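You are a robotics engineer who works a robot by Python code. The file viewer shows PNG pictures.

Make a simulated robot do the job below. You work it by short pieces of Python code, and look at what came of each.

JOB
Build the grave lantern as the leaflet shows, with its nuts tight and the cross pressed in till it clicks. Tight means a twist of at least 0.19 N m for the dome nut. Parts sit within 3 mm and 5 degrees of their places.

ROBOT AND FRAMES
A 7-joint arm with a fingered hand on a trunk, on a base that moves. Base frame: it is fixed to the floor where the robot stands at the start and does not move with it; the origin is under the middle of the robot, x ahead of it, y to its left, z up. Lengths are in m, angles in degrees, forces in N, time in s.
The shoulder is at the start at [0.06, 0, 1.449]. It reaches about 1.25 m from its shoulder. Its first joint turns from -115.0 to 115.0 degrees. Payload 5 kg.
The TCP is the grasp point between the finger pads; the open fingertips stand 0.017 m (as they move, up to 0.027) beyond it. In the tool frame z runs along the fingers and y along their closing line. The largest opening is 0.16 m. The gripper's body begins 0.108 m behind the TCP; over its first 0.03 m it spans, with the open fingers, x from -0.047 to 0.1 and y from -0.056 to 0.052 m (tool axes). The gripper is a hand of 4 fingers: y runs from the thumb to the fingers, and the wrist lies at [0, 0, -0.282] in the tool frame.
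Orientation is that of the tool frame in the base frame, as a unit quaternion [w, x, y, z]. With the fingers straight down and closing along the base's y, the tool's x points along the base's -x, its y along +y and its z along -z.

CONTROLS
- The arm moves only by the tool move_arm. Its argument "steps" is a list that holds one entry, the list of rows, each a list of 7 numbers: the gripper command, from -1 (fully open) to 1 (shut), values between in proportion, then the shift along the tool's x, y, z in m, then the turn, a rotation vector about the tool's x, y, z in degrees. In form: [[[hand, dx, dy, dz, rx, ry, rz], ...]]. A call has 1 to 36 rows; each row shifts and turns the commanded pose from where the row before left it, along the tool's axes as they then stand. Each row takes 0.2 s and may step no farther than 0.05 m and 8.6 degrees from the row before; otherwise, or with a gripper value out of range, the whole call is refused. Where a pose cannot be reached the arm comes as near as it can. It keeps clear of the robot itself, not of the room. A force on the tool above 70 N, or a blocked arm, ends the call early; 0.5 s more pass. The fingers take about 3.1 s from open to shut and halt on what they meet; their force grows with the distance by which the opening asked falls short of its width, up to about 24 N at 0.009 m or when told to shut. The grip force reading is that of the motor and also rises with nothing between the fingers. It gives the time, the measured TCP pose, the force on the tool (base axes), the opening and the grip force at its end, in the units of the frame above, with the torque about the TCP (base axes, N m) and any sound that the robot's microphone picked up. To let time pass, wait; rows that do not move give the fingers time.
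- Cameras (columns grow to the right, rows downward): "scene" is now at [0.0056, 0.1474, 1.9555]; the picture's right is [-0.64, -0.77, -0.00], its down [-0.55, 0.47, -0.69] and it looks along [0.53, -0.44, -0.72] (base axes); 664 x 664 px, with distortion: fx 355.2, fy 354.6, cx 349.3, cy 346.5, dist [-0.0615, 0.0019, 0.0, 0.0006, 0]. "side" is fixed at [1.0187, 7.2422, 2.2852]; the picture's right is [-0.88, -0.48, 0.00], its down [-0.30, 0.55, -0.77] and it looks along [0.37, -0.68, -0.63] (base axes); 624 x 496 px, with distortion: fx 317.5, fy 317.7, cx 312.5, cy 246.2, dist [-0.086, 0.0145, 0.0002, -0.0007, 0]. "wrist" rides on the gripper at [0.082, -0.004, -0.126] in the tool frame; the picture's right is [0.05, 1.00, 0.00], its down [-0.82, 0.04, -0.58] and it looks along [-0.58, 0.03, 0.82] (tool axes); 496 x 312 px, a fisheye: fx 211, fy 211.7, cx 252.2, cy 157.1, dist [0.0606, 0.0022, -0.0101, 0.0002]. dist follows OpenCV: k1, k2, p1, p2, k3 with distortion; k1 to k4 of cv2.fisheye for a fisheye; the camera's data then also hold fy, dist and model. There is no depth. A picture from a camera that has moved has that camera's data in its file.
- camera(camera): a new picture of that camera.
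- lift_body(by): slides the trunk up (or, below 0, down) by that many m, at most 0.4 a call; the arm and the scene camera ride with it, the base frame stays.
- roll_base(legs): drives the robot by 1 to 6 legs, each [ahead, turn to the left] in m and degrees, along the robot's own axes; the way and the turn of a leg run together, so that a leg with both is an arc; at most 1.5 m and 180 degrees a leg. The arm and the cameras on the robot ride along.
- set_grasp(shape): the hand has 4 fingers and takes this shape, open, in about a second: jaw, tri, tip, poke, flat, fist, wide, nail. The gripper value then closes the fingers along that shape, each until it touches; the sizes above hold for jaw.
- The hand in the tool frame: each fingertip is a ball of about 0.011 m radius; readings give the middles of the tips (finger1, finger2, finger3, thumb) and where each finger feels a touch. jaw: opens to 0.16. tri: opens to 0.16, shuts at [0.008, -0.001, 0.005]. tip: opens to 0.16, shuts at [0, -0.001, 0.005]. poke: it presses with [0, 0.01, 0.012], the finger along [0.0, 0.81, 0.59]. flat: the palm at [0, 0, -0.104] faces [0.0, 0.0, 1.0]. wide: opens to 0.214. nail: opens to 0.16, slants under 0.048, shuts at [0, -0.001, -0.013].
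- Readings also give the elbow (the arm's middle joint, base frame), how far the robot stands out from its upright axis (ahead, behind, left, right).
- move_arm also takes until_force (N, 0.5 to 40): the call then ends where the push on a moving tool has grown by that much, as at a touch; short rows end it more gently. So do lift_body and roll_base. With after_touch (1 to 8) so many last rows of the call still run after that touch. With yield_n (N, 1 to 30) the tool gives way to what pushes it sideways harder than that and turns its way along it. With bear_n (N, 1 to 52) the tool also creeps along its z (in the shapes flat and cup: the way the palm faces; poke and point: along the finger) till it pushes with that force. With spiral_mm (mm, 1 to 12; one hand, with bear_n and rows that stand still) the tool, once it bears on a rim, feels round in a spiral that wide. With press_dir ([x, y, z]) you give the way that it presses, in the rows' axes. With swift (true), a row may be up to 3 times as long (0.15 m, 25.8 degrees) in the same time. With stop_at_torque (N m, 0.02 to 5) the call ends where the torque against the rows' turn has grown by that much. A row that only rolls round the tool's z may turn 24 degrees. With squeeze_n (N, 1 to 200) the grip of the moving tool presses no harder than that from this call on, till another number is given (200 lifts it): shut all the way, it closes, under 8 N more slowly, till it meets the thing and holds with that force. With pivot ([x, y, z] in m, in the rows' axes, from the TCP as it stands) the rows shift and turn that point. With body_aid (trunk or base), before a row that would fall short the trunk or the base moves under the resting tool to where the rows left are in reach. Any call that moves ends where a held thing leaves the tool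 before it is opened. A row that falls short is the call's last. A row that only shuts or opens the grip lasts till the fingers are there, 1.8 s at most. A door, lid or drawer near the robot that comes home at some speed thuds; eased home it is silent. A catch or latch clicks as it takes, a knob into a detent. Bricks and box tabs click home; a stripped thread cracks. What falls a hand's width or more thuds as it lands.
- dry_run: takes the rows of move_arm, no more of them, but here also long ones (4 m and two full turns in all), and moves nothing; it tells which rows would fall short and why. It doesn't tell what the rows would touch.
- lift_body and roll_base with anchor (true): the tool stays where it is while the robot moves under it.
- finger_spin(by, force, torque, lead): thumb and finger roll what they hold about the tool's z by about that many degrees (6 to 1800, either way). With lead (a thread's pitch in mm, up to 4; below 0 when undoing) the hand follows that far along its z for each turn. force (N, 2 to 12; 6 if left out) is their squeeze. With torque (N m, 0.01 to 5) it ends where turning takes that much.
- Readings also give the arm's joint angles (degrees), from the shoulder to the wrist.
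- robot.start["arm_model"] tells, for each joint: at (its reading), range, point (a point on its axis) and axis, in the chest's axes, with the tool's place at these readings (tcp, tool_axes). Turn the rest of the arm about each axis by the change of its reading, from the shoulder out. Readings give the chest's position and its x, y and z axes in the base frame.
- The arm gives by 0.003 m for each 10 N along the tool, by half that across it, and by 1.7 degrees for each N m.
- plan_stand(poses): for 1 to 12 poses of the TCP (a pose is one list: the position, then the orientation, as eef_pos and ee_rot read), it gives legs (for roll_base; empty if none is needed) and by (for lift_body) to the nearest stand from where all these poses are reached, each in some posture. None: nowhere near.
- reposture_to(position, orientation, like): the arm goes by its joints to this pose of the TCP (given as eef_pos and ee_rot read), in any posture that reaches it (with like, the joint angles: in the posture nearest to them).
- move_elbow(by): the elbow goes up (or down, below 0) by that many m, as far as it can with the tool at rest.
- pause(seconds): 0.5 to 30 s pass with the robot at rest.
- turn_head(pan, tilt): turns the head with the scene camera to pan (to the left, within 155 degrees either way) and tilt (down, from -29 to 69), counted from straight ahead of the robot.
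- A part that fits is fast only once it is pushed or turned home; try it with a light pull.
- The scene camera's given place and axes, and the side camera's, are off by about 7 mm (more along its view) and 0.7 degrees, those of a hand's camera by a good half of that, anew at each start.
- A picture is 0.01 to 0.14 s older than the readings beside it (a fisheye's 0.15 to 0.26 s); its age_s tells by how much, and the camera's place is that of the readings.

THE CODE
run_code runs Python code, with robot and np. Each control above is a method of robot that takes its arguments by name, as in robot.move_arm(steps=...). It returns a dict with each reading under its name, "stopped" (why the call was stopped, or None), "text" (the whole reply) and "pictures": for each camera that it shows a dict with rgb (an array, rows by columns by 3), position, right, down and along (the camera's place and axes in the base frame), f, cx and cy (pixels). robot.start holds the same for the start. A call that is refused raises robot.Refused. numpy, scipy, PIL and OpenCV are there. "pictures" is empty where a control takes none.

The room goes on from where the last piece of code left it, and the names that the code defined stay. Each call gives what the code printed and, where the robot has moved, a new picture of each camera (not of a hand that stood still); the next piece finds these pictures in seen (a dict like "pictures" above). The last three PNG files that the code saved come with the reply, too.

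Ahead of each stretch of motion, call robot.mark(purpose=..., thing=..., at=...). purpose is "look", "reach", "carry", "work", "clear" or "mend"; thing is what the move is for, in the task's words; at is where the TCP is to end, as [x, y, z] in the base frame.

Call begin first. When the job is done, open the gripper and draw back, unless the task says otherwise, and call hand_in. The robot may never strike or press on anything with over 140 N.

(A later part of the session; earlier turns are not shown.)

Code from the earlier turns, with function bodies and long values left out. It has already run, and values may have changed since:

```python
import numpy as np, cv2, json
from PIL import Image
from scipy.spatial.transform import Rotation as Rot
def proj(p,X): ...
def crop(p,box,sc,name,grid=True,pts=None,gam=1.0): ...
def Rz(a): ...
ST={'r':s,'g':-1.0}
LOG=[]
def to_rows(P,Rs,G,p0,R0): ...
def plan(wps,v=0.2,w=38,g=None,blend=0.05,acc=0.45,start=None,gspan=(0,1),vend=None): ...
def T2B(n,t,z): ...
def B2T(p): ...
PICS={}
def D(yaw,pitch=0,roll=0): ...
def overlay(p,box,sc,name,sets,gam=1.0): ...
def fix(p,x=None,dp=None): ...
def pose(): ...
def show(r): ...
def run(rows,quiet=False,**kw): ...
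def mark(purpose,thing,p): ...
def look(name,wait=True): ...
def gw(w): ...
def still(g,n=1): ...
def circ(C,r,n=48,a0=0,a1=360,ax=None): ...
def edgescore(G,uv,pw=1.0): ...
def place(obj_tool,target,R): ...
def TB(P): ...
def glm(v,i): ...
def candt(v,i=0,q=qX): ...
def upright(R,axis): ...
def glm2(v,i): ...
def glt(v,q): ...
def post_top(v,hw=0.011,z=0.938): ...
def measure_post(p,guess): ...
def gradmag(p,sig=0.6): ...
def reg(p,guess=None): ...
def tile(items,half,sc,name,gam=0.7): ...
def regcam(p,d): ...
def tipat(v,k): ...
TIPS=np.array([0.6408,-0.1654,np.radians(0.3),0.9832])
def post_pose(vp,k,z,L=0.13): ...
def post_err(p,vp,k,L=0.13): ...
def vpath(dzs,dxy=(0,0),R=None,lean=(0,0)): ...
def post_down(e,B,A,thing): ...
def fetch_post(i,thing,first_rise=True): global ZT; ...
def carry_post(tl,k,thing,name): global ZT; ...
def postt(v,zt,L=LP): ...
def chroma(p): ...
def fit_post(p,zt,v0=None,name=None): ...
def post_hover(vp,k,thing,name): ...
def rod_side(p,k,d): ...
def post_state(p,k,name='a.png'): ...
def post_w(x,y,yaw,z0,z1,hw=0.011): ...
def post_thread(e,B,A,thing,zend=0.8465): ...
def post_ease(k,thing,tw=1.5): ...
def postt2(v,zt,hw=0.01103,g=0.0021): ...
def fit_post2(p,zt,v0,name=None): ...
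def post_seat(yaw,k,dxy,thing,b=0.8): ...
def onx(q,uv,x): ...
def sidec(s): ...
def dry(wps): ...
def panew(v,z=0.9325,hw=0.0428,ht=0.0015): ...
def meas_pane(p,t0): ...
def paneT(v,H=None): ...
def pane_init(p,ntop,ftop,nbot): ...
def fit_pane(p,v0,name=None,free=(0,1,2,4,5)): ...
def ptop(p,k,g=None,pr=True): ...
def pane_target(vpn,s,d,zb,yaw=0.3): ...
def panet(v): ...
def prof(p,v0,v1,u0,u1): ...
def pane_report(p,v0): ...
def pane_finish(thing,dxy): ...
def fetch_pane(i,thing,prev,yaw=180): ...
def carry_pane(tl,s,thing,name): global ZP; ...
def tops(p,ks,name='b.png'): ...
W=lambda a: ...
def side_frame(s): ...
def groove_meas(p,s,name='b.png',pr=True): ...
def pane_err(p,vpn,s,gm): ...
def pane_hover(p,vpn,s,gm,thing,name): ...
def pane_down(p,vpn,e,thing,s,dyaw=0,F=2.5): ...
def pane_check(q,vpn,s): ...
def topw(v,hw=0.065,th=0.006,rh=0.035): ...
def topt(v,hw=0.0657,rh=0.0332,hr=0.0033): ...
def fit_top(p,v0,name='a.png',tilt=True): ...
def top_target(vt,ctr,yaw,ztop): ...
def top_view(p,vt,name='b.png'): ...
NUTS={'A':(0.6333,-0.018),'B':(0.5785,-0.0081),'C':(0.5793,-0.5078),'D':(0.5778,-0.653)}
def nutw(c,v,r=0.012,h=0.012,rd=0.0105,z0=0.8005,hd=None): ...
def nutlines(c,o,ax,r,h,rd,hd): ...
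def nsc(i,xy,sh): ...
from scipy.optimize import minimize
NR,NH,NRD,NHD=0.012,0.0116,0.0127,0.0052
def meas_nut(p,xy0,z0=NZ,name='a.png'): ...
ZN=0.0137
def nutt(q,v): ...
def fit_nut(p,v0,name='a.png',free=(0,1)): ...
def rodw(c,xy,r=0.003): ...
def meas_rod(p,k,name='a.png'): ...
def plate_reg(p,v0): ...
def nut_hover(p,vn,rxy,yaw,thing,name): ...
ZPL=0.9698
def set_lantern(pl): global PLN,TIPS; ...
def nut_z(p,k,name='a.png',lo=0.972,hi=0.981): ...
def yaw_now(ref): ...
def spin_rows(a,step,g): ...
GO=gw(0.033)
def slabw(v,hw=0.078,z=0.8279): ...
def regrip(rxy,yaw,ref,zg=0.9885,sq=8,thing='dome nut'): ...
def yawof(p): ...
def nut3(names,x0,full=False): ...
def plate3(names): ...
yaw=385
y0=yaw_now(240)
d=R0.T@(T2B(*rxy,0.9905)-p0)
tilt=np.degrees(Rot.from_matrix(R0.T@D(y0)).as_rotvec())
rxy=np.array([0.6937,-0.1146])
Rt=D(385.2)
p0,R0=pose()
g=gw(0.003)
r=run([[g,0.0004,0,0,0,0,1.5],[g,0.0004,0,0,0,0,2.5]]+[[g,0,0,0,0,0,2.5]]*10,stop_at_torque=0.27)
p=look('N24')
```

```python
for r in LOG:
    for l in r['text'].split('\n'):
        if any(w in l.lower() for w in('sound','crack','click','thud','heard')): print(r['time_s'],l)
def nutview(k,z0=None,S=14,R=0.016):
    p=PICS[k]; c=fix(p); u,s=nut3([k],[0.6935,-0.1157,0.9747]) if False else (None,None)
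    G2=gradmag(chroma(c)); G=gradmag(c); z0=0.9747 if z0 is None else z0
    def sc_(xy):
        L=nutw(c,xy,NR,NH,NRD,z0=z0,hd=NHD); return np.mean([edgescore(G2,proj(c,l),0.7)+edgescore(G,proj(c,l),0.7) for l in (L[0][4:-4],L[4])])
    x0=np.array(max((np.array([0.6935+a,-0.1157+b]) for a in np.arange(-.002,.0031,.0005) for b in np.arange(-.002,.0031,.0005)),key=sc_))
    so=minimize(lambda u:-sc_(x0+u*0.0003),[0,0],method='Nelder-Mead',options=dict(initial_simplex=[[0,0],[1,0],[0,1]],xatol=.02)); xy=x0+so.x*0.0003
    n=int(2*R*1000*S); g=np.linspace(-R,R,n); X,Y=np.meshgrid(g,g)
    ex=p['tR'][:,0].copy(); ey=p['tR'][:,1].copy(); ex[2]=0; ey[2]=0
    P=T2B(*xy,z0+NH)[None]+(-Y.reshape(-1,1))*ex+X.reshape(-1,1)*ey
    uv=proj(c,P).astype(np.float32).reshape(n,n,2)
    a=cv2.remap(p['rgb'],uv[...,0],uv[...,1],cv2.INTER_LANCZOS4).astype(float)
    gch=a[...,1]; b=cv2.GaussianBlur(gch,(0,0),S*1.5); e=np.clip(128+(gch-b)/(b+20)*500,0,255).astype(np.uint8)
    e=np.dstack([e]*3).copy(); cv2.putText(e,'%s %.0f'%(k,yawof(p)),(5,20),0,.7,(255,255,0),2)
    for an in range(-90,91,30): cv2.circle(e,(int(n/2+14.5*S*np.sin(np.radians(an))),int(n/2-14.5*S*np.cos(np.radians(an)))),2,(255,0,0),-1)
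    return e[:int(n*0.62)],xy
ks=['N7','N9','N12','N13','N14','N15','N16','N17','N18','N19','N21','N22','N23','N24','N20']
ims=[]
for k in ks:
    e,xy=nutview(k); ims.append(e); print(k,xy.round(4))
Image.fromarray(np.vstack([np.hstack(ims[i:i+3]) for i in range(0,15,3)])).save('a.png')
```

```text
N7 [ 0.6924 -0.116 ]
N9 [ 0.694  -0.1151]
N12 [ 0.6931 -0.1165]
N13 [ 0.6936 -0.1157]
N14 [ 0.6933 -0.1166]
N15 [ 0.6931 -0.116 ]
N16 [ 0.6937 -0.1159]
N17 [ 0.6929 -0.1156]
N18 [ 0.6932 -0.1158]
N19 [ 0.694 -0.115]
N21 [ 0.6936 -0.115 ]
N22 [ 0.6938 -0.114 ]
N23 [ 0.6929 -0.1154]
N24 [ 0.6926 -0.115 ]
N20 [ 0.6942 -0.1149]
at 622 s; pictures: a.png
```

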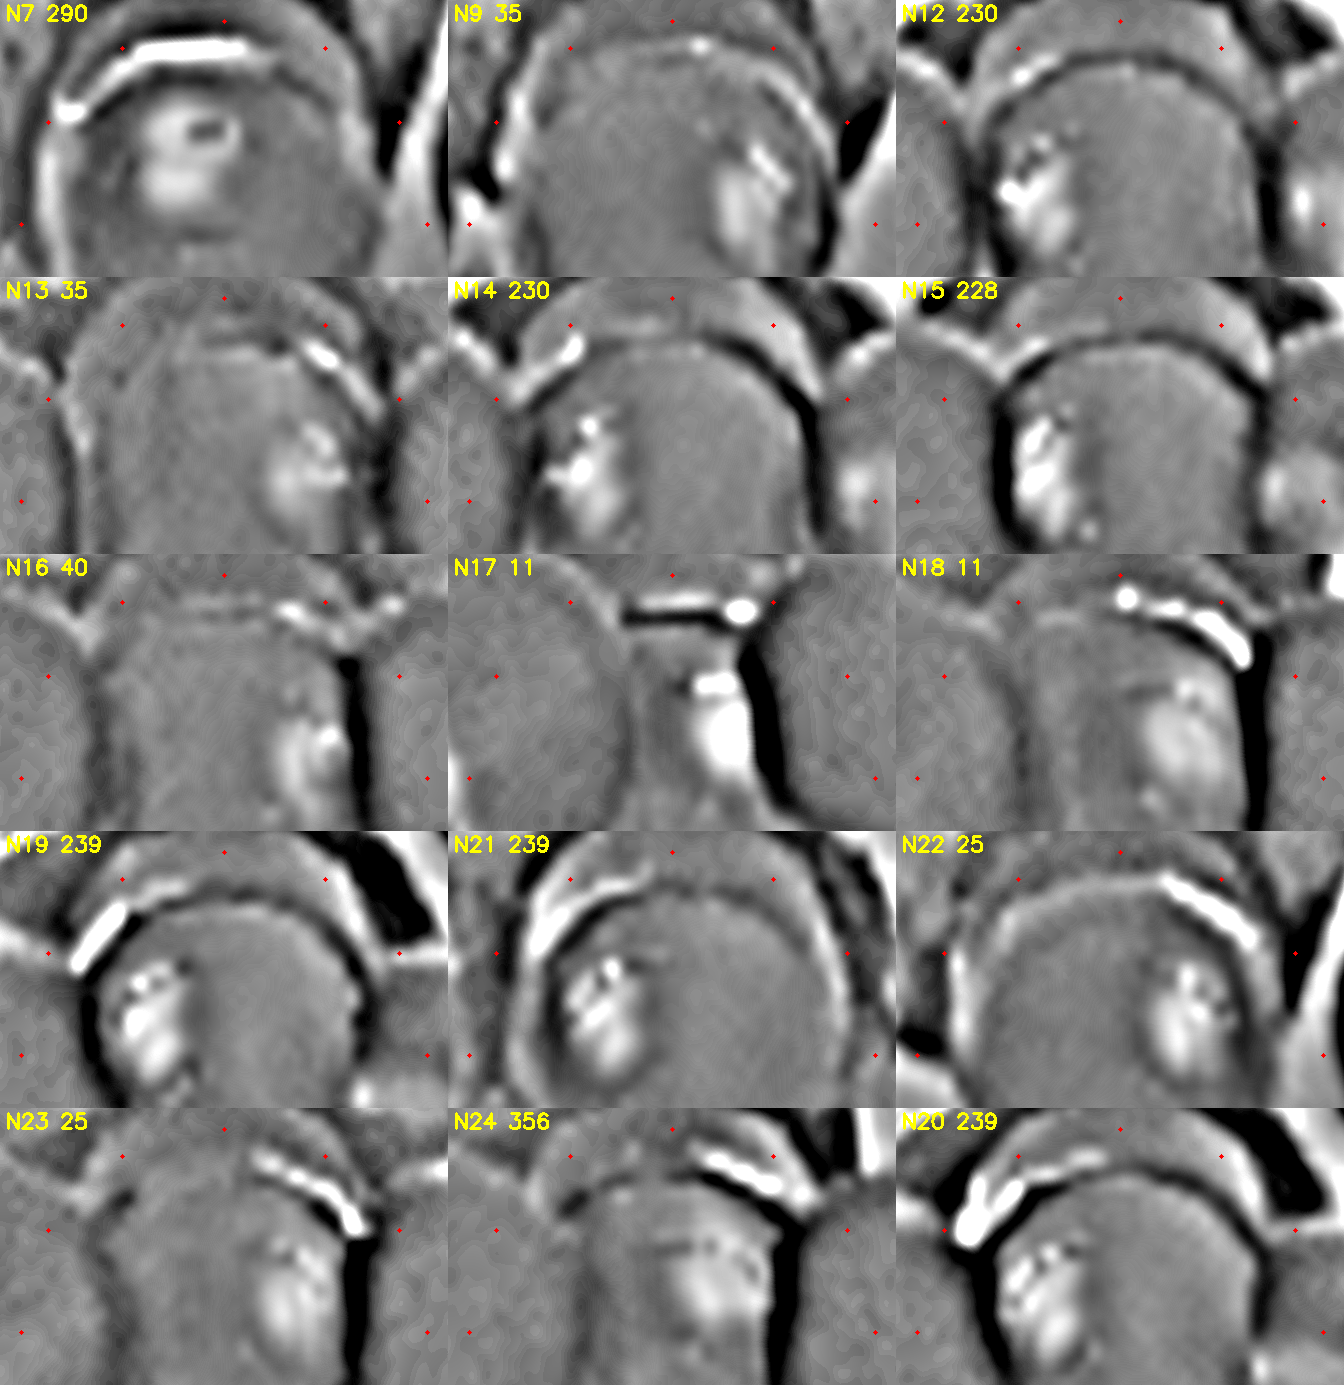

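```python
last=None
for r in LOG:
    t=r.get('touch')
    if t and t[3] is not None and t[1] is not None:
        f=np.array(r['fingertips']); key=(round(f[1,1]-f[3,1],3),round(r['gripper_force']/2))
        if key!=last or r['time_s']>490:
            print(r['time_s'],r['shape'],'z %.4f'%r['eef_pos'][2],'w',r['width'],'gf',r['gripper_force'],'cd %.1f'%((f[1,1]-f[3,1])*1e3),'td %.1f'%((t[1][1]-t[3][1])*1e3),'fz %.1f %.1f'%(f[1,2]*1e3,f[3,2]*1e3),'tz %.1f %.1f'%(t[1][2]*1e3,t[3][2]*1e3),'Fz',r['contact_force'][2],'Mz',r['moment'][2])
        last=key
for r in LOG:
    if 'roll' in r['text'] and r['time_s']>480: print(r['text'][-400:])
```

```text
td 22.4 fz 5.7 4.1 tz 5.8 4.4 Fz -1.4 Mz -0.01
207.5 tip z 0.9680 w 0.0181 gf 11.2 cd 40.4 td 22.8 fz 5.7 4.1 tz 6.2 3.4 Fz -1.3 Mz 0.01
209.1 tip z 0.9625 w 0.0179 gf 10.8 cd 40.4 td 20.7 fz 5.7 4.1 tz 5.3 3.6 Fz 2.1 Mz 0.02
209.6 tip z 0.9624 w 0.0182 gf 11.1 cd 40.4 td 21.4 fz 5.7 4.1 tz 7.1 4.3 Fz 1.7 Mz 0.04
212.1 tip z 0.9623 w 0.0182 gf 10.6 cd 40.4 td 21.9 fz 5.7 4.1 tz 6.4 4.3 Fz -1.3 Mz 0.0
212.6 tip z 0.9624 w 0.0182 gf 11.4 cd 40.4 td 22.5 fz 5.7 4.1 tz 5.2 3.6 Fz -0.6 Mz -0.02
214.4 tip z 0.9572 w 0.0184 gf 10.8 cd 40.4 td 22.0 fz 5.7 2.8 tz 5.8 4.2 Fz 0.0 Mz -0.01
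214.9 tip z 0.9572 w 0.0184 gf 11.1 cd 40.4 td 21.9 fz 5.7 2.8 tz 5.9 4.3 Fz 0.2 Mz -0.02
229.6 tip z 1.1199 w 0.0183 gf 10.9 cd 40.2 td 21.6 fz 5.8 3.5 tz 6.3 4.0 Fz -1.5 Mz 0.0
238.8 tip z 0.9676 w 0.0181 gf 10.5 cd 38.7 td 21.7 fz 5.8 4.0 tz 5.6 4.0 Fz -2.0 Mz 0.0
239.3 tip z 0.9677 w 0.0181 gf 11.1 cd 38.7 td 22.4 fz 5.8 4.0 tz 5.9 3.9 Fz -2.1 Mz 0.0
242.0 tip z 0.9550 w 0.0181 gf 10.9 cd 38.7 td 21.4 fz 5.8 4.0 tz 5.9 3.9 Fz 1.7 Mz -0.02
242.5 tip z 0.9551 w 0.0181 gf 11.0 cd 38.7 td 21.4 fz 5.8 4.0 tz 5.3 3.4 Fz 1.8 Mz 0.0
258.0 tip z 1.1248 w 0.0194 gf 10.7 cd 39.2 td 22.7 fz 5.6 4.8 tz 5.5 4.6 Fz -1.1 Mz 0.01
258.5 tip z 1.1249 w 0.0194 gf 11.6 cd 39.2 td 22.0 fz 5.6 4.8 tz 5.0 3.9 Fz -0.4 Mz 0.01
267.8 tip z 0.9807 w 0.0178 gf 10.9 cd 41.8 td 22.5 fz 5.9 2.7 tz 6.2 3.7 Fz -0.8 Mz 0.06
268.3 tip z 0.9808 w 0.0178 gf 11.0 cd 41.8 td 22.0 fz 5.9 2.7 tz 6.7 4.8 Fz -0.7 Mz 0.02
271.5 tip z 0.9551 w 0.0178 gf 10.9 cd 41.8 td 22.8 fz 5.9 2.7 tz 5.7 3.9 Fz 1.4 Mz -0.02
272.0 tip z 0.9552 w 0.018 gf 11.3 cd 41.8 td 21.5 fz 5.9 2.7 tz 5.9 4.1 Fz 1.4 Mz -0.01
282.2 tip z 0.9245 w 0.0001 gf 10.8 cd 22.6 td 3.5 fz 6.1 4.2 tz 6.4 4.0 Fz -0.4 Mz 0.01
286.9 tip z 1.1104 w 0.0006 gf 10.9 cd 21.6 td 2.1 fz 6.1 2.8 tz 4.6 4.2 Fz -1.3 Mz -0.01
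289.4 tip z 1.0881 w 0.0006 gf 11.2 cd 21.6 td 3.3 fz 6.1 2.8 tz 5.1 3.4 Fz -1.4 Mz -0.02
289.9 tip z 1.0883 w 0.0006 gf 10.7 cd 21.6 td 2.8 fz 6.1 2.8 tz 5.0 4.3 Fz -2.1 Mz 0.02
293.2 tip z 1.0842 w 0.0001 gf 10.7 cd 19.8 td 2.5 fz 6.0 4.0 tz 5.3 4.5 Fz -1.2 Mz 0.0
293.7 tip z 1.0841 w 0.0001 gf 11.3 cd 19.8 td 3.4 fz 6.0 4.0 tz 5.1 3.5 Fz 1.0 Mz -0.03
299.4 tip z 0.9941 w 0.0001 gf 10.8 cd 20.1 td 2.4 fz 6.2 4.0 tz 5.1 3.9 Fz -0.5 Mz -0.01
303.0 tip z 0.9522 w 0.0001 gf 10.6 cd 19.0 td 2.4 fz 6.4 4.0 tz 5.9 3.2 Fz 1.1 Mz 0.0
303.5 tip z 0.9522 w 0.0001 gf 10.9 cd 20.2 td 1.6 fz 5.6 4.0 tz 4.6 3.8 Fz 1.7 Mz -0.01
313.0 tip z 0.9243 w 0.0008 gf 11.1 cd 20.9 td 3.5 fz 5.2 3.9 tz 5.5 2.4 Fz -0.3 Mz -0.06
317.9 tip z 1.1129 w 0.0005 gf 11.2 cd 21.5 td 3.2 fz 5.2 2.4 tz 5.0 4.4 Fz -1.0 Mz 0.06
338.5 tip z 0.9260 w 0.0003 gf 10.9 cd 21.9 td 3.2 fz 6.5 4.4 tz 6.0 3.9 Fz 0.3 Mz -0.01
343.1 tip z 1.1127 w 0.0004 gf 10.6 cd 20.6 td 2.2 fz 6.5 3.6 tz 4.8 2.6 Fz 0.2 Mz 0.01
345.1 tip z 1.0858 w 0.0004 gf 11.0 cd 20.6 td 2.3 fz 6.5 3.6 tz 4.5 3.8 Fz -1.3 Mz 0.02
345.6 tip z 1.0846 w 0.0004 gf 10.9 cd 20.6 td 3.9 fz 6.5 3.6 tz 4.8 3.3 Fz -1.3 Mz 0.0
353.8 tip z 0.9519 w 0.0002 gf 11.4 cd 21.1 td 3.0 fz 6.5 4.3 tz 5.2 4.7 Fz 1.4 Mz 0.0
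363.1 tip z 0.9245 w 0.0 gf 10.5 cd 22.4 td 2.9 fz 7.0 4.0 tz 7.0 4.6 Fz 0.8 Mz 0.0
368.2 tip z 1.1130 w 0.0 gf 10.7 cd 20.1 td 2.6 fz 5.6 4.2 tz 6.1 5.2 Fz -0.8 Mz -0.04
371.0 tip z 1.0846 w 0.0 gf 11.3 cd 20.4 td 2.3 fz 7.4 4.2 tz 5.8 4.4 Fz -1.2 Mz 0.01
373.1 tip z 1.0819 w 0.0 gf 10.9 cd 20.4 td 3.4 fz 7.4 4.2 tz 6.2 5.1 Fz 0.8 Mz 0.01
373.9 tip z 1.0844 w 0.0 gf 11.2 cd 20.4 td 3.0 fz 7.4 4.2 tz 5.9 4.8 Fz -0.4 Mz -0.01
374.4 tip z 1.0844 w 0.0 gf 10.3 cd 20.4 td 3.2 fz 7.4 4.2 tz 6.3 5.2 Fz -1.2 Mz 0.01
382.8 tip z 0.9526 w 0.0 gf 11.2 cd 20.4 td 3.4 fz 7.4 4.2 tz 5.6 4.9 Fz -0.1 Mz -0.01
393.6 jaw z 0.8292 w 0.1285 gf 24.2 cd 150.0 td 132.9 fz 7.5 5.2 tz 6.6 4.2 Fz 1.1 Mz 0.01
398.3 jaw z 1.0038 w 0.125 gf 24.2 cd 148.9 td 132.7 fz 6.8 3.6 tz 6.8 3.3 Fz -6.6 Mz -0.02
404.7 jaw z 0.9731 w 0.1246 gf 23.7 cd 149.6 td 130.6 fz 6.5 3.6 tz 7.2 3.2 Fz 0.0 Mz 0.01
414.4 tip z 0.8180 w 0.0242 gf 8.2 cd 42.1 td 27.2 fz 5.5 2.3 tz 4.5 7.0 Fz 1.8 Mz -0.01
418.2 tip z 1.0179 w 0.0234 gf 9.2 cd 42.1 td 24.3 fz 5.5 2.3 tz 4.9 4.5 Fz -0.5 Mz -0.02
420.0 tip z 1.0053 w 0.0234 gf 8.8 cd 42.1 td 24.4 fz 5.5 2.3 tz 4.8 4.0 Fz -0.4 Mz -0.02
423.3 tip z 0.9921 w 0.0233 gf 9.5 cd 42.1 td 23.5 fz 5.5 2.3 tz 5.0 4.1 Fz 0.6 Mz 0.0
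423.8 tip z 0.9921 w 0.0233 gf 8.6 cd 42.1 td 23.8 fz 5.5 2.3 tz 5.0 3.4 Fz 1.3 Mz 0.0
466.0 tip z 1.0065 w 0.0051 gf 4.6 cd 24.9 td 13.3 fz 5.3 3.8 tz 14.6 12.4 Fz 1.7 Mz 0.02
524.5 tip z 1.0058 w 0.0037 gf 4.6 cd 22.3 td 11.7 fz 5.3 3.0 tz 15.3 10.6 Fz 0.7 Mz 0.03
525.0 tip z 1.0058 w 0.0037 gf 5.1 cd 21.4 td 12.1 fz 6.2 3.0 tz 15.8 11.6 Fz 2.2 Mz -0.01
533.1 tip z 0.9884 w 0.0251 gf 8.1 cd 43.6 td 25.2 fz 5.1 2.9 tz 5.4 5.9 Fz 0.9 Mz -0.02
536.6 tip z 0.9873 w 0.0245 gf 8.1 cd 42.1 td 26.4 fz 5.1 3.4 tz 4.7 6.2 Fz -0.4 Mz -0.02
537.1 tip z 0.9874 w 0.0245 gf 8.1 cd 42.0 td 27.5 fz 4.8 2.7 tz 4.7 8.8 Fz 0.5 Mz -0.01
542.0 tip z 0.9880 w 0.0225 gf 8.3 cd 41.7 td 26.3 fz 4.2 3.4 tz 4.4 6.5 Fz 0.1 Mz 0.0
545.3 tip z 0.9893 w 0.0207 gf 7.9 cd 42.3 td 26.5 fz 5.9 4.1 tz 5.7 6.2 Fz -0.5 Mz 0.03
545.8 tip z 0.9893 w 0.0207 gf 7.3 cd 42.3 td 26.4 fz 5.9 4.1 tz 5.1 6.6 Fz 0.0 Mz -0.03
550.7 tip z 0.9883 w 0.027 gf 8.5 cd 44.3 td 35.3 fz 4.4 3.1 tz 4.8 15.4 Fz 2.9 Mz -0.03
554.1 tip z 0.9886 w 0.0217 gf 9.8 cd 40.7 td 26.1 fz 4.8 3.4 tz 5.2 6.7 Fz 0.9 Mz 0.01
554.6 tip z 0.9887 w 0.0217 gf 8.7 cd 40.7 td 25.5 fz 4.8 3.4 tz 5.2 6.0 Fz 0.3 Mz -0.02
559.9 tip z 0.9894 w 0.0213 gf 10.5 cd 43.7 td 24.0 fz 5.5 4.5 tz 6.7 4.4 Fz -1.3 Mz 0.0
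560.4 tip z 0.9894 w 0.0213 gf 9.9 cd 43.7 td 25.8 fz 5.5 4.5 tz 6.2 4.4 Fz -0.6 Mz 0.0
563.9 tip z 0.9899 w 0.0211 gf 9.9 cd 41.4 td 23.2 fz 4.9 4.5 tz 4.2 5.1 Fz -0.1 Mz 0.04
564.4 tip z 0.9900 w 0.0211 gf 10.2 cd 41.4 td 22.6 fz 4.9 4.5 tz 4.5 6.0 Fz -0.1 Mz 0.02
570.2 tip z 0.9869 w 0.0275 gf 10.1 cd 42.1 td 24.7 fz 3.8 3.3 tz 3.8 4.1 Fz 0.4 Mz 0.02
573.7 tip z 0.9884 w 0.0186 gf 10.5 cd 35.8 td 25.3 fz 5.1 3.1 tz 4.4 5.9 Fz 0.6 Mz 0.06
578.8 tip z 0.9881 w 0.0203 gf 9.6 cd 42.0 td 25.1 fz 6.0 4.2 tz 6.4 6.6 Fz 0.5 Mz 0.0
583.1 tip z 0.9873 w 0.0175 gf 9.8 cd 34.6 td 22.8 fz 4.7 2.7 tz 4.9 5.4 Fz 0.8 Mz -0.01
583.6 tip z 0.9874 w 0.0163 gf 9.8 cd 34.6 td 24.0 fz 4.7 2.7 tz 4.6 5.0 Fz 1.2 Mz -0.01
588.9 tip z 0.9884 w 0.0156 gf 16.0 cd 34.6 td 23.6 fz 6.2 2.9 tz 6.4 4.1 Fz 3.0 Mz 0.1
590.4 tip z 0.9884 w 0.0153 gf 16.2 cd 34.6 td 24.2 fz 6.2 2.9 tz 6.2 6.0 Fz 1.6 Mz 0.03
590.9 tip z 0.9885 w 0.0152 gf 22.1 cd 33.7 td 24.4 fz 6.2 1.9 tz 5.6 5.3 Fz 0.6 Mz 0.03
592.9 tip z 0.9887 w 0.0144 gf 22.0 cd 30.7 td 21.3 fz 5.1 2.2 tz 7.0 4.5 Fz 5.9 Mz 0.1
593.4 tip z 0.9887 w 0.0144 gf 22.2 cd 30.7 td 22.0 fz 5.1 2.2 tz 7.4 5.3 Fz 5.6 Mz 0.15
597.7 tip z 0.9880 w 0.0141 gf 17.0 cd 32.7 td 23.5 fz 5.9 3.1 tz 6.5 5.5 Fz 2.3 Mz 0.08
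598.2 tip z 0.9880 w 0.0141 gf 17.3 cd 32.7 td 23.7 fz 5.9 3.1 tz 6.8 5.0 Fz 2.4 Mz 0.04
599.6 tip z 0.9888 w 0.0142 gf 17.7 cd 32.7 td 23.5 fz 5.9 3.1 tz 5.6 4.1 Fz 2.9 Mz 0.06
608.5 tip z 0.9898 w 0.0133 gf 16.5 cd 33.4 td 23.0 fz 6.0 3.5 tz 6.1 4.6 Fz 3.8 Mz 0.18
609.5 tip z 0.9887 w 0.0135 gf 16.9 cd 33.4 td 24.4 fz 6.0 3.5 tz 7.1 5.1 Fz 7.9 Mz 0.1
610.1 tip z 0.9887 w 0.0135 gf 16.8 cd 33.4 td 23.6 fz 6.0 3.5 tz 6.3 5.2 Fz 7.2 Mz 0.08
617.9 tip z 0.9867 w 0.0184 gf 23.1 cd 35.1 td 24.8 fz 4.6 3.0 tz 5.1 4.0 Fz 1.6 Mz -0.06
618.4 tip z 0.9867 w 0.0181 gf 23.2 cd 35.1 td 25.0 fz 4.6 3.0 tz 4.9 4.8 Fz 0.3 Mz -0.05
621.1 tip z 0.9910 w 0.0173 gf 5.5 cd 33.7 td 23.0 fz 4.3 3.0 tz 8.2 8.4 Fz 9.4 Mz 0.1
621.6 tip z 0.9911 w 0.0173 gf 5.1 cd 33.7 td 24.6 fz 4.3 3.0 tz 7.9 7.8 Fz 8.8 Mz 0.12
5, 22.7, 29.6]
elbow: [0.4187, -0.2409, 1.6943]
trunk travel left (down, up): [-0.629, 0.361]
robot x, y, heading: [0.0931, -0.1811, -20.6]
stands out: [0.671, 0.31, 0.35, 0.35]
chest position: [0.0923, -0.1769, 1.2746]
chest axes: [[0.9359, -0.3523, -0.0001], [0.3523, 0.9359, 0.0], [0.0001, 0.0, 1.0]]
head pan, tilt: [-40.1, 46.4]
fingers rolled: 590.0
strokes: 6
stopped: the grip shut on nothing
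at 622 s; pictures: none, as the robot has not moved
```

```python
def brief(r):
    p,R=pose(); f=np.array(r['fingertips']); t=r.get('touch'); F=R.T@np.array(r['contact_force'])
    print(r['time_s'],B2T(p).round(4),'yaw %.1f'%yaw_now(300),'Ftool',F.round(1),'Mz',r['moment'][2],'gf',r['gripper_force'],'cd %.1f'%((f[1,1]-f[3,1])*1e3),'tch',t and (t[1],t[3]),r['stopped'] or '')
mark('work','dome nut 1',T2B(0.6931,-0.115,0.9875))
r=run([[gw(0.028),0,-0.0004,-0.0015,0,0,0]]+still(gw(0.028)),quiet=True); brief(r)
g=gw(0.008)
r=run(still(g),squeeze_n=13,quiet=True); brief(r)
p0,R0=pose(); dz=p0[2]-0.9872
r=run([[g,0,0,float(np.clip(dz,0,0.0015)),0,0,4],[g,0,0,0,0,0,4]],quiet=True); brief(r)
for i in range(3):
    r=run([[g,0,0,0,0,0,4]]*2,quiet=True); brief(r)
    if np.hypot(*r['contact_force'][:2])>7 or r['contact_force'][2]>7 or r['moment'][2]>0.24: break
```

```text
622.5 [ 0.6939 -0.1151  0.9892] yaw 356.0 Ftool [-0.   0.4 -1. ] Mz 0.03 gf 0.0 cd 39.4 tch ([-0.0005, 0.0114, 0.0059], [0.0016, -0.012, 0.0054]) 
623.6 [ 0.6939 -0.115   0.989 ] yaw 356.1 Ftool [ 0.2 -1.2  1. ] Mz 0.05 gf 12.8 cd 40.2 tch ([-0.0013, 0.0117, 0.0059], [0.0018, -0.0124, 0.0052]) 
624.4 [ 0.6939 -0.115   0.9878] yaw 348.2 Ftool [ 0.  -1.4 -3.2] Mz 0.17 gf 12.7 cd 40.2 tch ([-0.0011, 0.0113, 0.0062], [0.001, -0.0132, 0.0051]) 
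625.1 [ 0.6942 -0.1153  0.9881] yaw 340.3 Ftool [-1.3 -0.  -4.3] Mz 0.13 gf 13.3 cd 40.2 tch ([0.0006, 0.0116, 0.0063], [0.0, -0.0126, 0.0059]) 
625.9 [ 0.6939 -0.1151  0.9882] yaw 332.3 Ftool [-1.4 -1.5 -3.6] Mz 0.03 gf 12.9 cd 40.2 tch ([0.0009, 0.0122, 0.0062], [-0.002, -0.0117, 0.0059]) 
626.6 [ 0.6936 -0.1147  0.9883] yaw 324.2 Ftool [-1.9  1.1 -3.1] Mz 0.09 gf 12.9 cd 38.7 tch ([0.0001, 0.0112, 0.0049], [-0.0016, -0.0121, 0.0061])
at 627 s; pictures: scene, wrist, side
```

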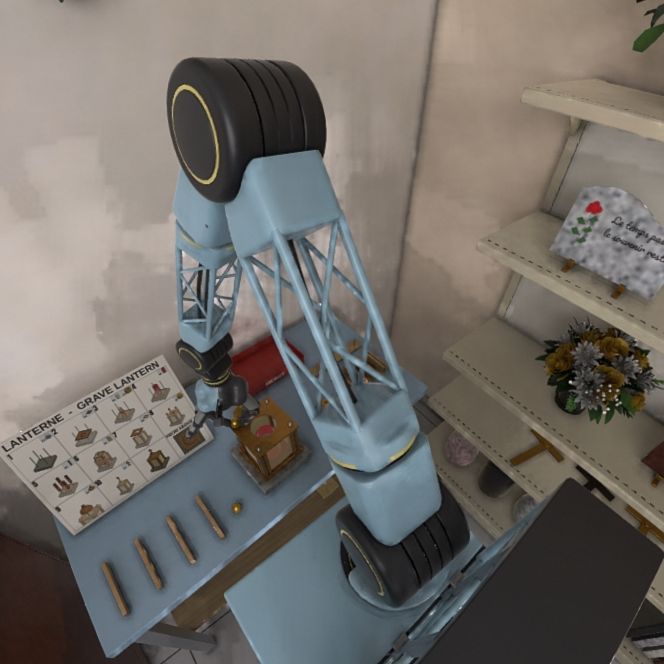

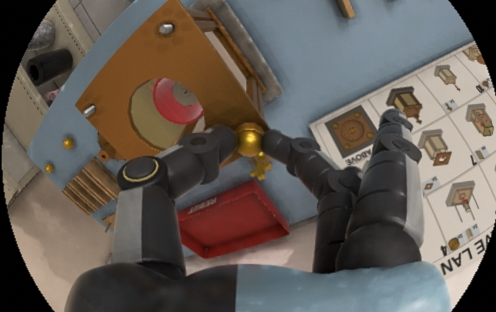

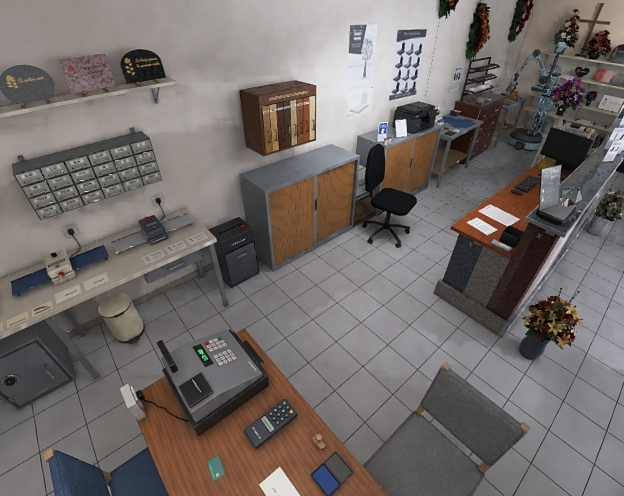

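```python
mark('clear','dome nut 1',T2B(0.6936,-0.115,1.02))
run([[gw(0.034),0,0,-0.0015,0,0,0]]+still(gw(0.034)),quiet=True)
xyB=np.array(NUTS['B'][:2]); print(xyB)
Rt=D(282); tgt=T2B(*xyB,0.858)
mark('reach','dome nut 2',T2B(*xyB,0.818))
p0,R0=pose()
r=run(plan([(p0+[0,0,0.04],R0),(T2B(0.60,-0.005,1.02),D(290)),(T2B(*xyB,0.93),Rt),(tgt,Rt)],v=0.2,blend=[0.025,0.05,0.03],g=gw(0.034)))
p=look('M1'); xyB2,s=meas_nut(p,xyB)
```

```text
[ 0.5785 -0.0081]
t 630.4 ntz [ 0.5783 -0.008   0.8578] ypr [-78.04   0.07  -0.24] F [-0.3 -0.3  0.2] M [-0.02 -0.01  0.03] w 0.0332 gf 0.2 q [-23.3, 44.2, -0.3, 138.4, -4.0, -2.2, 12.2]  
nut [ 0.5783 -0.0083] 0.81 tool [-0.69  0.4  53.25]
at 631 s; pictures: scene, wrist, side, a.png
```

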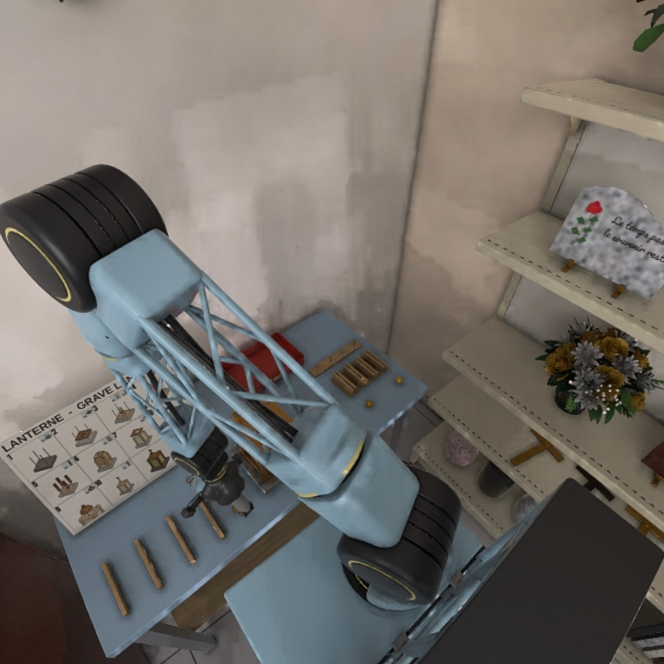

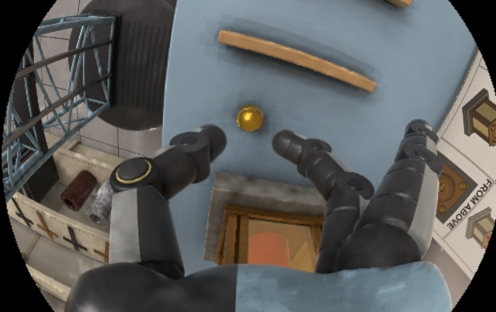

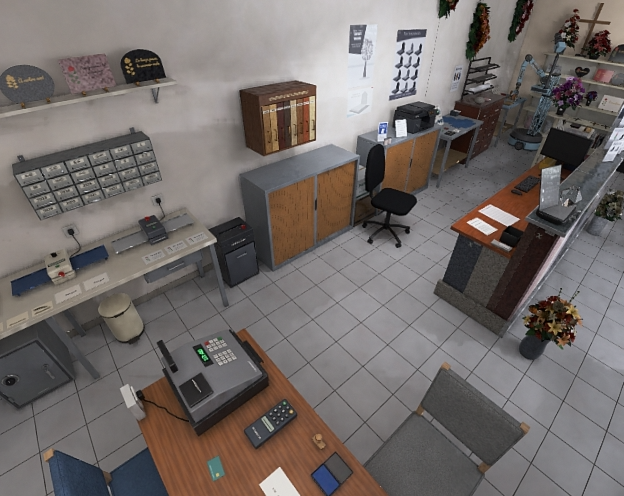

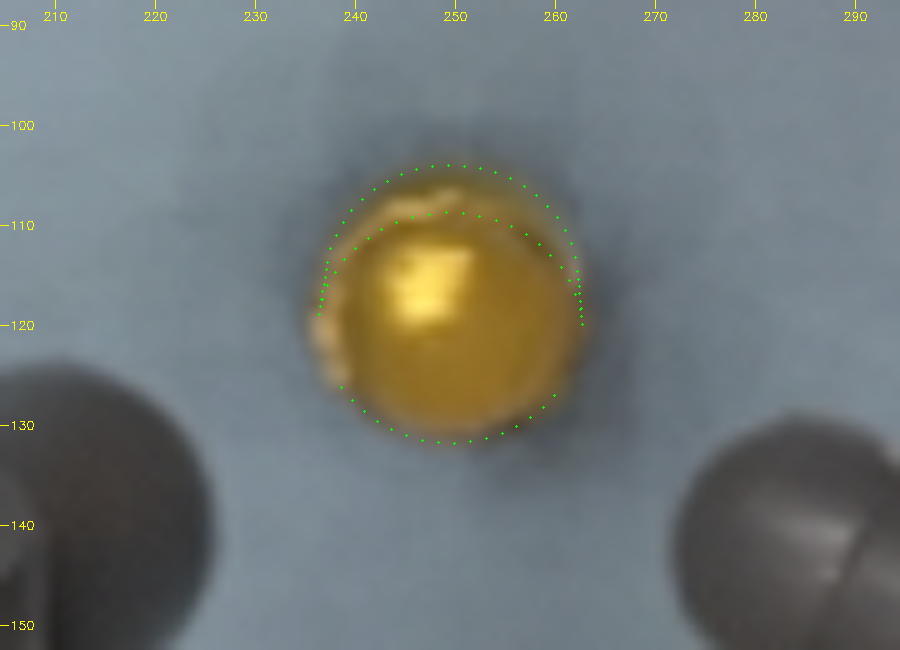

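```python
def meas_rod(p,k,name='a.png'):
    c=fix(p); cc=chroma(c); G2=gradmag(cc)
    v,sc=plate_reg(p,PLN); tp=tipat(TIPS,k)+[*(v[:2]-PLN[:2]),0]
    gs=np.arange(-0.002,0.0021,0.0005); f=lambda xy:np.mean([edgescore(G2,proj(c,l),0.7) for l in rodw(c,xy)])
    st=max(((f(tp[:2]+[a,b]),a,b) for a in gs for b in gs)); x0=tp[:2]+st[1:]
    so=minimize(lambda u:-f(x0+u*0.0003),[0,0],method='Nelder-Mead',options=dict(initial_simplex=[[0,0],[1,0],[0,1]],xatol=.02)); xy=x0+so.x*0.0003
    hp=v[:2]+(Rz(np.degrees(v[2]))@[.05*(1 if k[0]=='B' else -1),.05*(1 if k[1]=='L' else -1),0])[:2]
    print('rod',xy.round(4),round(-so.fun,3),'plate hole',hp.round(4),'tips',tp.round(4),'plate',v.round(4),round(sc,3))
    if name:
        u,v_=proj(c,TB(tp))[0].round().astype(int)
        overlay(p,(u-20,v_-25,u+20,v_+10),20,name,[np.vstack([proj(c,l) for l in rodw(c,xy)]),proj(c,circ(TB([*hp,ZPL]),.00355,24))],gam=0.7)
    return xy,hp,v
def nut_hover(pl0,vn,rxy,yaw,thing,name):
    Rt=D(yaw); nb=np.array([vn[0]-0.0002,vn[1],0.0186])
    pt=place(nb,T2B(*rxy,0.9832+0.002),Rt); mark('carry',thing,pt)
    run(plan([(pt+[0,0,0.006],Rt),(pt,Rt)],v=0.04,acc=0.08,w=5,blend=0.004))
    q=look(name); v,sc=fit_nut(q,vn,'a.png'); pl1,s=plate_reg(q,pl0); nb=np.array([(v[0]+vn[0])/2-0.0002,(v[1]+vn[1])/2,0.0186])
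    B=B2T(q['tp']+q['tR']@nb); e=rxy+(pl1-pl0)[:2]-B[:2]; print('plate shift',((pl1-pl0)[:2]*1e3).round(2),round(s,3),'nut base',B,'err',(e*1e3).round(2)); return q,v,e
def pick_nut(xy,yaw,thing):
    Rt=D(yaw); pt=T2B(*xy,0.8186)-Rt@np.array([0,0.0003,0]); mark('reach',thing,pt)
    run(plan([(pt+[0,0,0.012],Rt),(pt,Rt)],v=0.07,acc=0.15,w=5,blend=0.006,g=gw(0.031)))
    return run(still(gw(0.008)),squeeze_n=9)
r=pick_nut(xyB2,282,'dome nut 2')
tFL=tipat(TIPS,'FL'); print(tFL)
p0,R0=pose()
wps=[(p0+[0,0,0.06],R0),(T2B(0.575,0.0,1.0),D(300)),(T2B(0.58,-0.05,1.045),D(370)),(T2B(*tFL[:2],1.04),D(440)),(T2B(*tFL[:2],1.019),D(492))]
print(dry(wps))
```

```text
t 632.4 ntz [ 0.5782 -0.0086  0.8185] ypr [-78.04  -0.09   0.01] F [-0.1 -0.  -0.3] M [ 0.   -0.01 -0.01] w 0.0314 gf 0.0 q [-23.1, 49.8, -0.4, 136.8, -4.0, -6.7, 11.9]  
t 633.7 ntz [ 0.5783 -0.0087  0.8183] ypr [-78.06  -0.11  -0.01] F [-0.7 -0.   0.8] M [0.01 0.08 0.01] w 0.0198 gf 8.6 q [-23.1, 49.9, -0.4, 136.7, -4.0, -6.6, 11.9]  
   | mean force: [-0.24, -0.07, 1.0]
   | touch: [-, [0.0003, 0.0114, 0.0063], -, [-0.0016, -0.0149, 0.0065]]
[ 0.5928 -0.1189  0.9832]
{'stopped': None, 'text': 'every row is in reach\nfingertips at the last pose, as now bent (base frame): [[0.439, -0.367, 1.024], [0.512, -0.3, 1.013], [0.414, -0.312, 1.025], [0.549, -0.283, 1.015]]', 'every row is in reach': '', 'fingertips at the last pose, as now bent (base frame)': [[0.439, -0.367, 1.024], [0.512, -0.3, 1.013], [0.414, -0.312, 1.025], [0.549, -0.283, 1.015]], 'pictures': {}}
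at 634 s; pictures: scene, wrist, side
```

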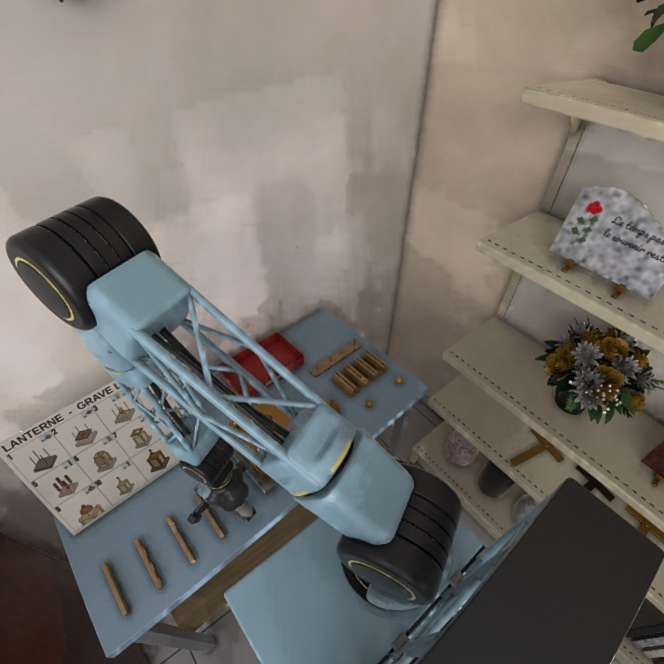

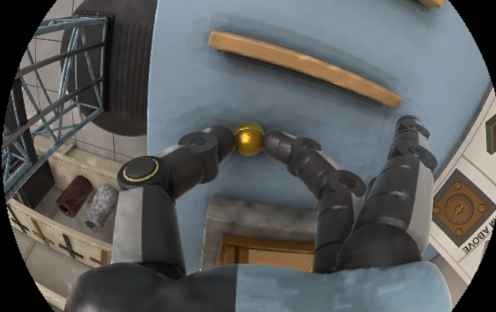

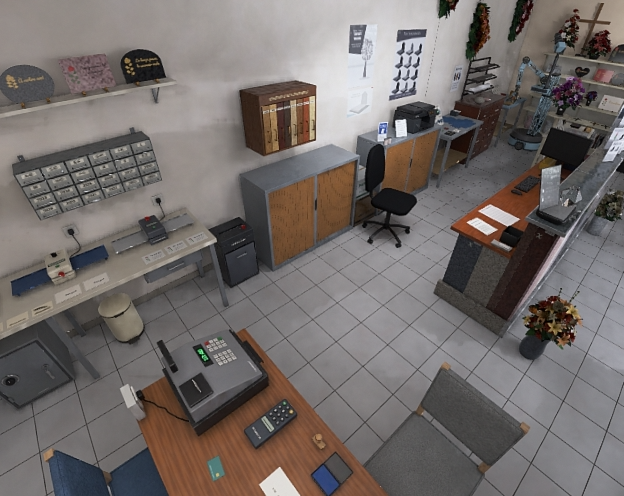

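```python
p0,R0=pose(); mark('carry','dome nut 2',T2B(*tFL[:2],0.992))
wps=[(p0+[0,0,0.035],D(287)),(T2B(0.575,-0.005,0.99),D(380)),(T2B(0.586,-0.065,1.042),D(440)),(T2B(*tFL[:2],1.036),D(483)),(T2B(*tFL[:2],1.019),D(492))]
r=run(plan(wps,v=0.16,w=40,blend=[0.02,0.04,0.03,0.012],acc=0.35))
p=look('M2'); vn,s=fit_nut(p,[0,0,ZN,0,0],'b.png'); rxy,hp,pl0=meas_rod(p,'FL')
```

```text
t 640.2 ntz [ 0.5924 -0.1188  1.0184] ypr [132.04  -0.05  -0.19] F [-0.4  0.5 -0.4] M [-0.04 -0.02  0.01] w 0.0203 gf 9.2 q [45.3, 34.9, 59.4, 142.8, -62.2, 33.7, -158.7]  
   | touch: [-, [0.0006, 0.0114, 0.0055], -, [-0.001, -0.0121, 0.0045]]
nut in tool [ 0.24 -0.32 13.7   0.    0.  ] 0.546
rod [ 0.5934 -0.1189] 0.615 plate hole [ 0.5929 -0.1188] tips [ 0.5921 -0.1196  0.9832] plate [ 0.6449 -0.1668  0.0403] 0.513
at 641 s; pictures: scene, wrist, side, b.png, a.png
```

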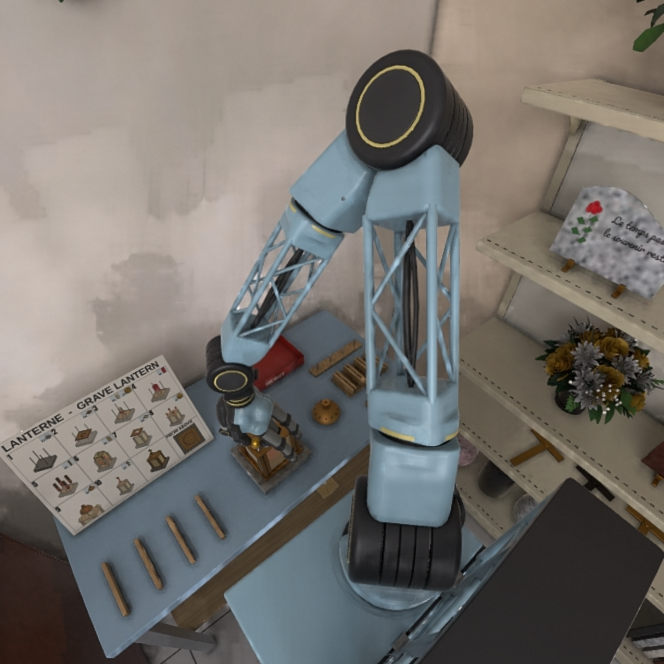

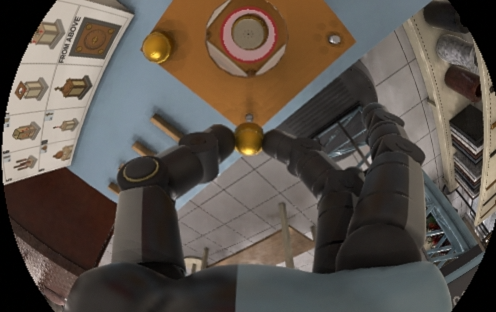

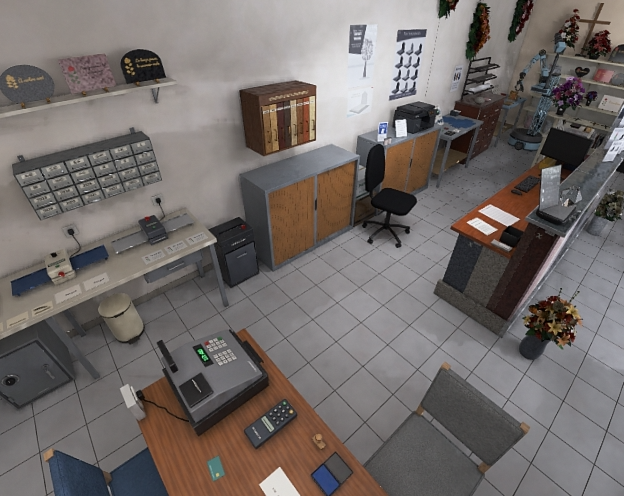

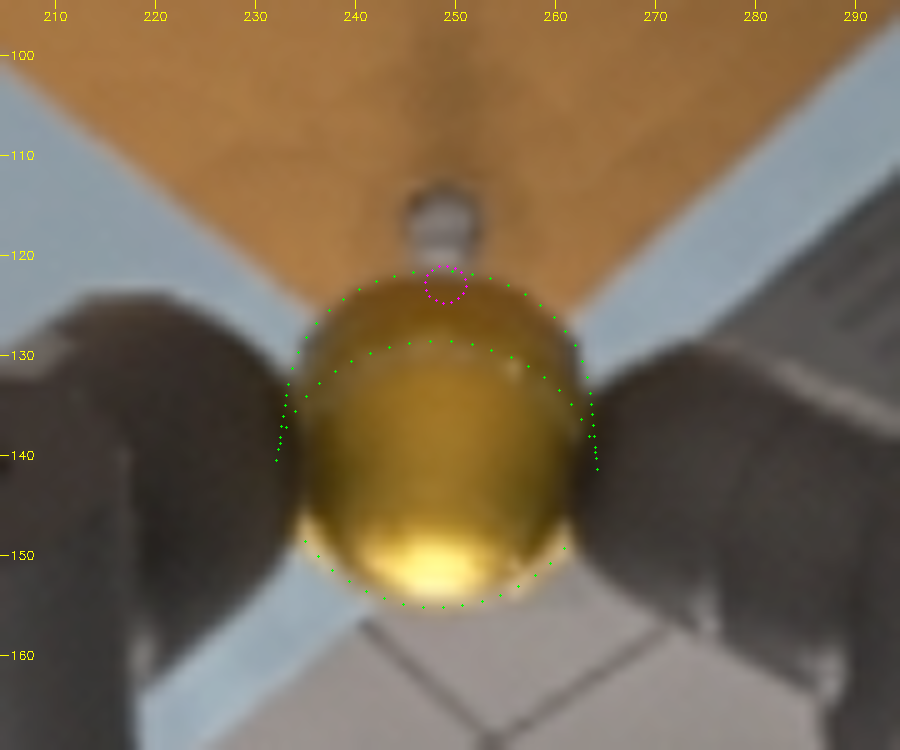

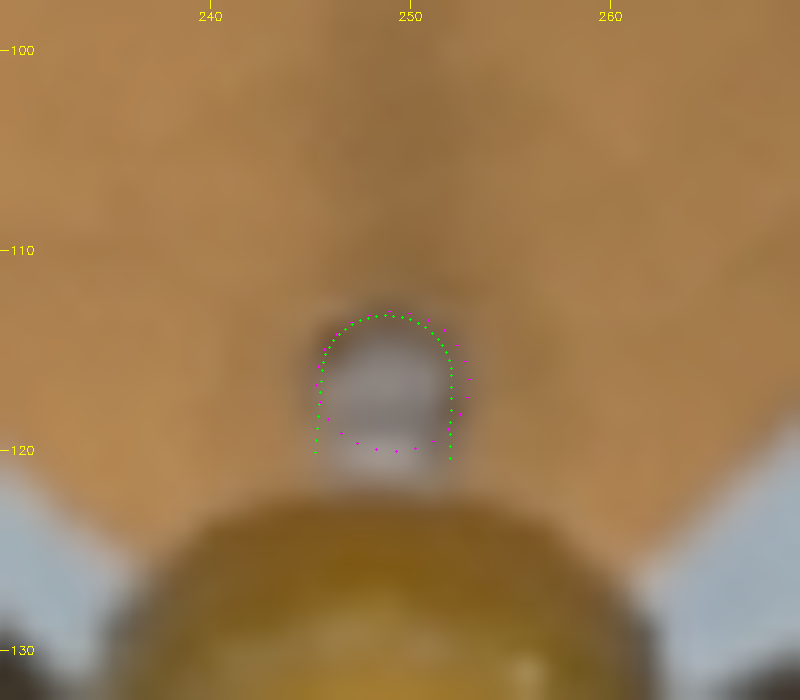

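```python
print('elbow',B2T(ST['r']['elbow']))
rxy=np.array([0.5929,-0.1188])
q,vn2,e=nut_hover(pl0,vn,rxy,492,'dome nut 2','M3')
mark('carry','dome nut 2',T2B(*rxy,0.992))
r=run(vpath([0.0003,0.0007]+[0.0012]*11,dxy=e*0.9),until_force=3)
p=look('M4'); show(ST['r']); fit_nut(p,vn2,'b.png')
```

```text
elbow [ 0.4309 -0.3489  1.67  ]
t 642.0 ntz [ 0.5932 -0.1191  1.0041] ypr [131.98  -0.06   0.06] F [ 0.8  0.2 -0.5] M [0.01 0.06 0.  ] w 0.0203 gf 8.8 q [42.7, 36.2, 56.6, 142.5, -64.9, 33.3, -156.2]  
   | touch: [-, [0.0012, 0.0115, 0.006], -, [-0.0007, -0.012, 0.0042]]
nut in tool [ 0.27 -0.29 13.7   0.    0.  ] 0.506
plate shift [ 0.92 -0.34] 0.505 nut base [ 0.5939 -0.119   0.986 ] err [-0.06 -0.15]
t 645.6 ntz [ 0.5942 -0.1189  0.9925] ypr [131.92  -0.11   0.12] F [-0.1 -0.6 -2.4] M [ 0.03 -0.06  0.01] w 0.0203 gf 8.9 q [40.9, 37.3, 54.2, 142.5, -67.7, 32.3, -153.9] STOP stopped in row 13: the force on the tool changed by as much as was asked; the commanded pose now lies on the row's line, as far along as the tool got
   | touch: [-, [0.001, 0.0113, 0.0066], -, [-0.0008, -0.0126, 0.0054]]
   | stopped in row 13: the force on the tool changed by as much as was asked; the commanded pose now lies on the row's line, as far along as the tool got
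t 646.1 ntz [ 0.5936 -0.119   0.9926] ypr [131.92  -0.15   0.14] F [-1.3 -1.1 -1.6] M [ 0.02  0.02 -0.01] w 0.0203 gf 8.9 q [40.9, 37.3, 54.2, 142.5, -67.7, 32.3, -153.9]  
   | mean force: [-0.81, -0.8, -2.27]
   | touch: [-, [0.0014, 0.0109, 0.0064], -, [-0.0015, -0.0114, 0.0048]]
nut in tool [ 0.53 -0.33 13.7   0.    0.  ] 0.449
at 646 s; pictures: scene, wrist, side, a.png, b.png
```

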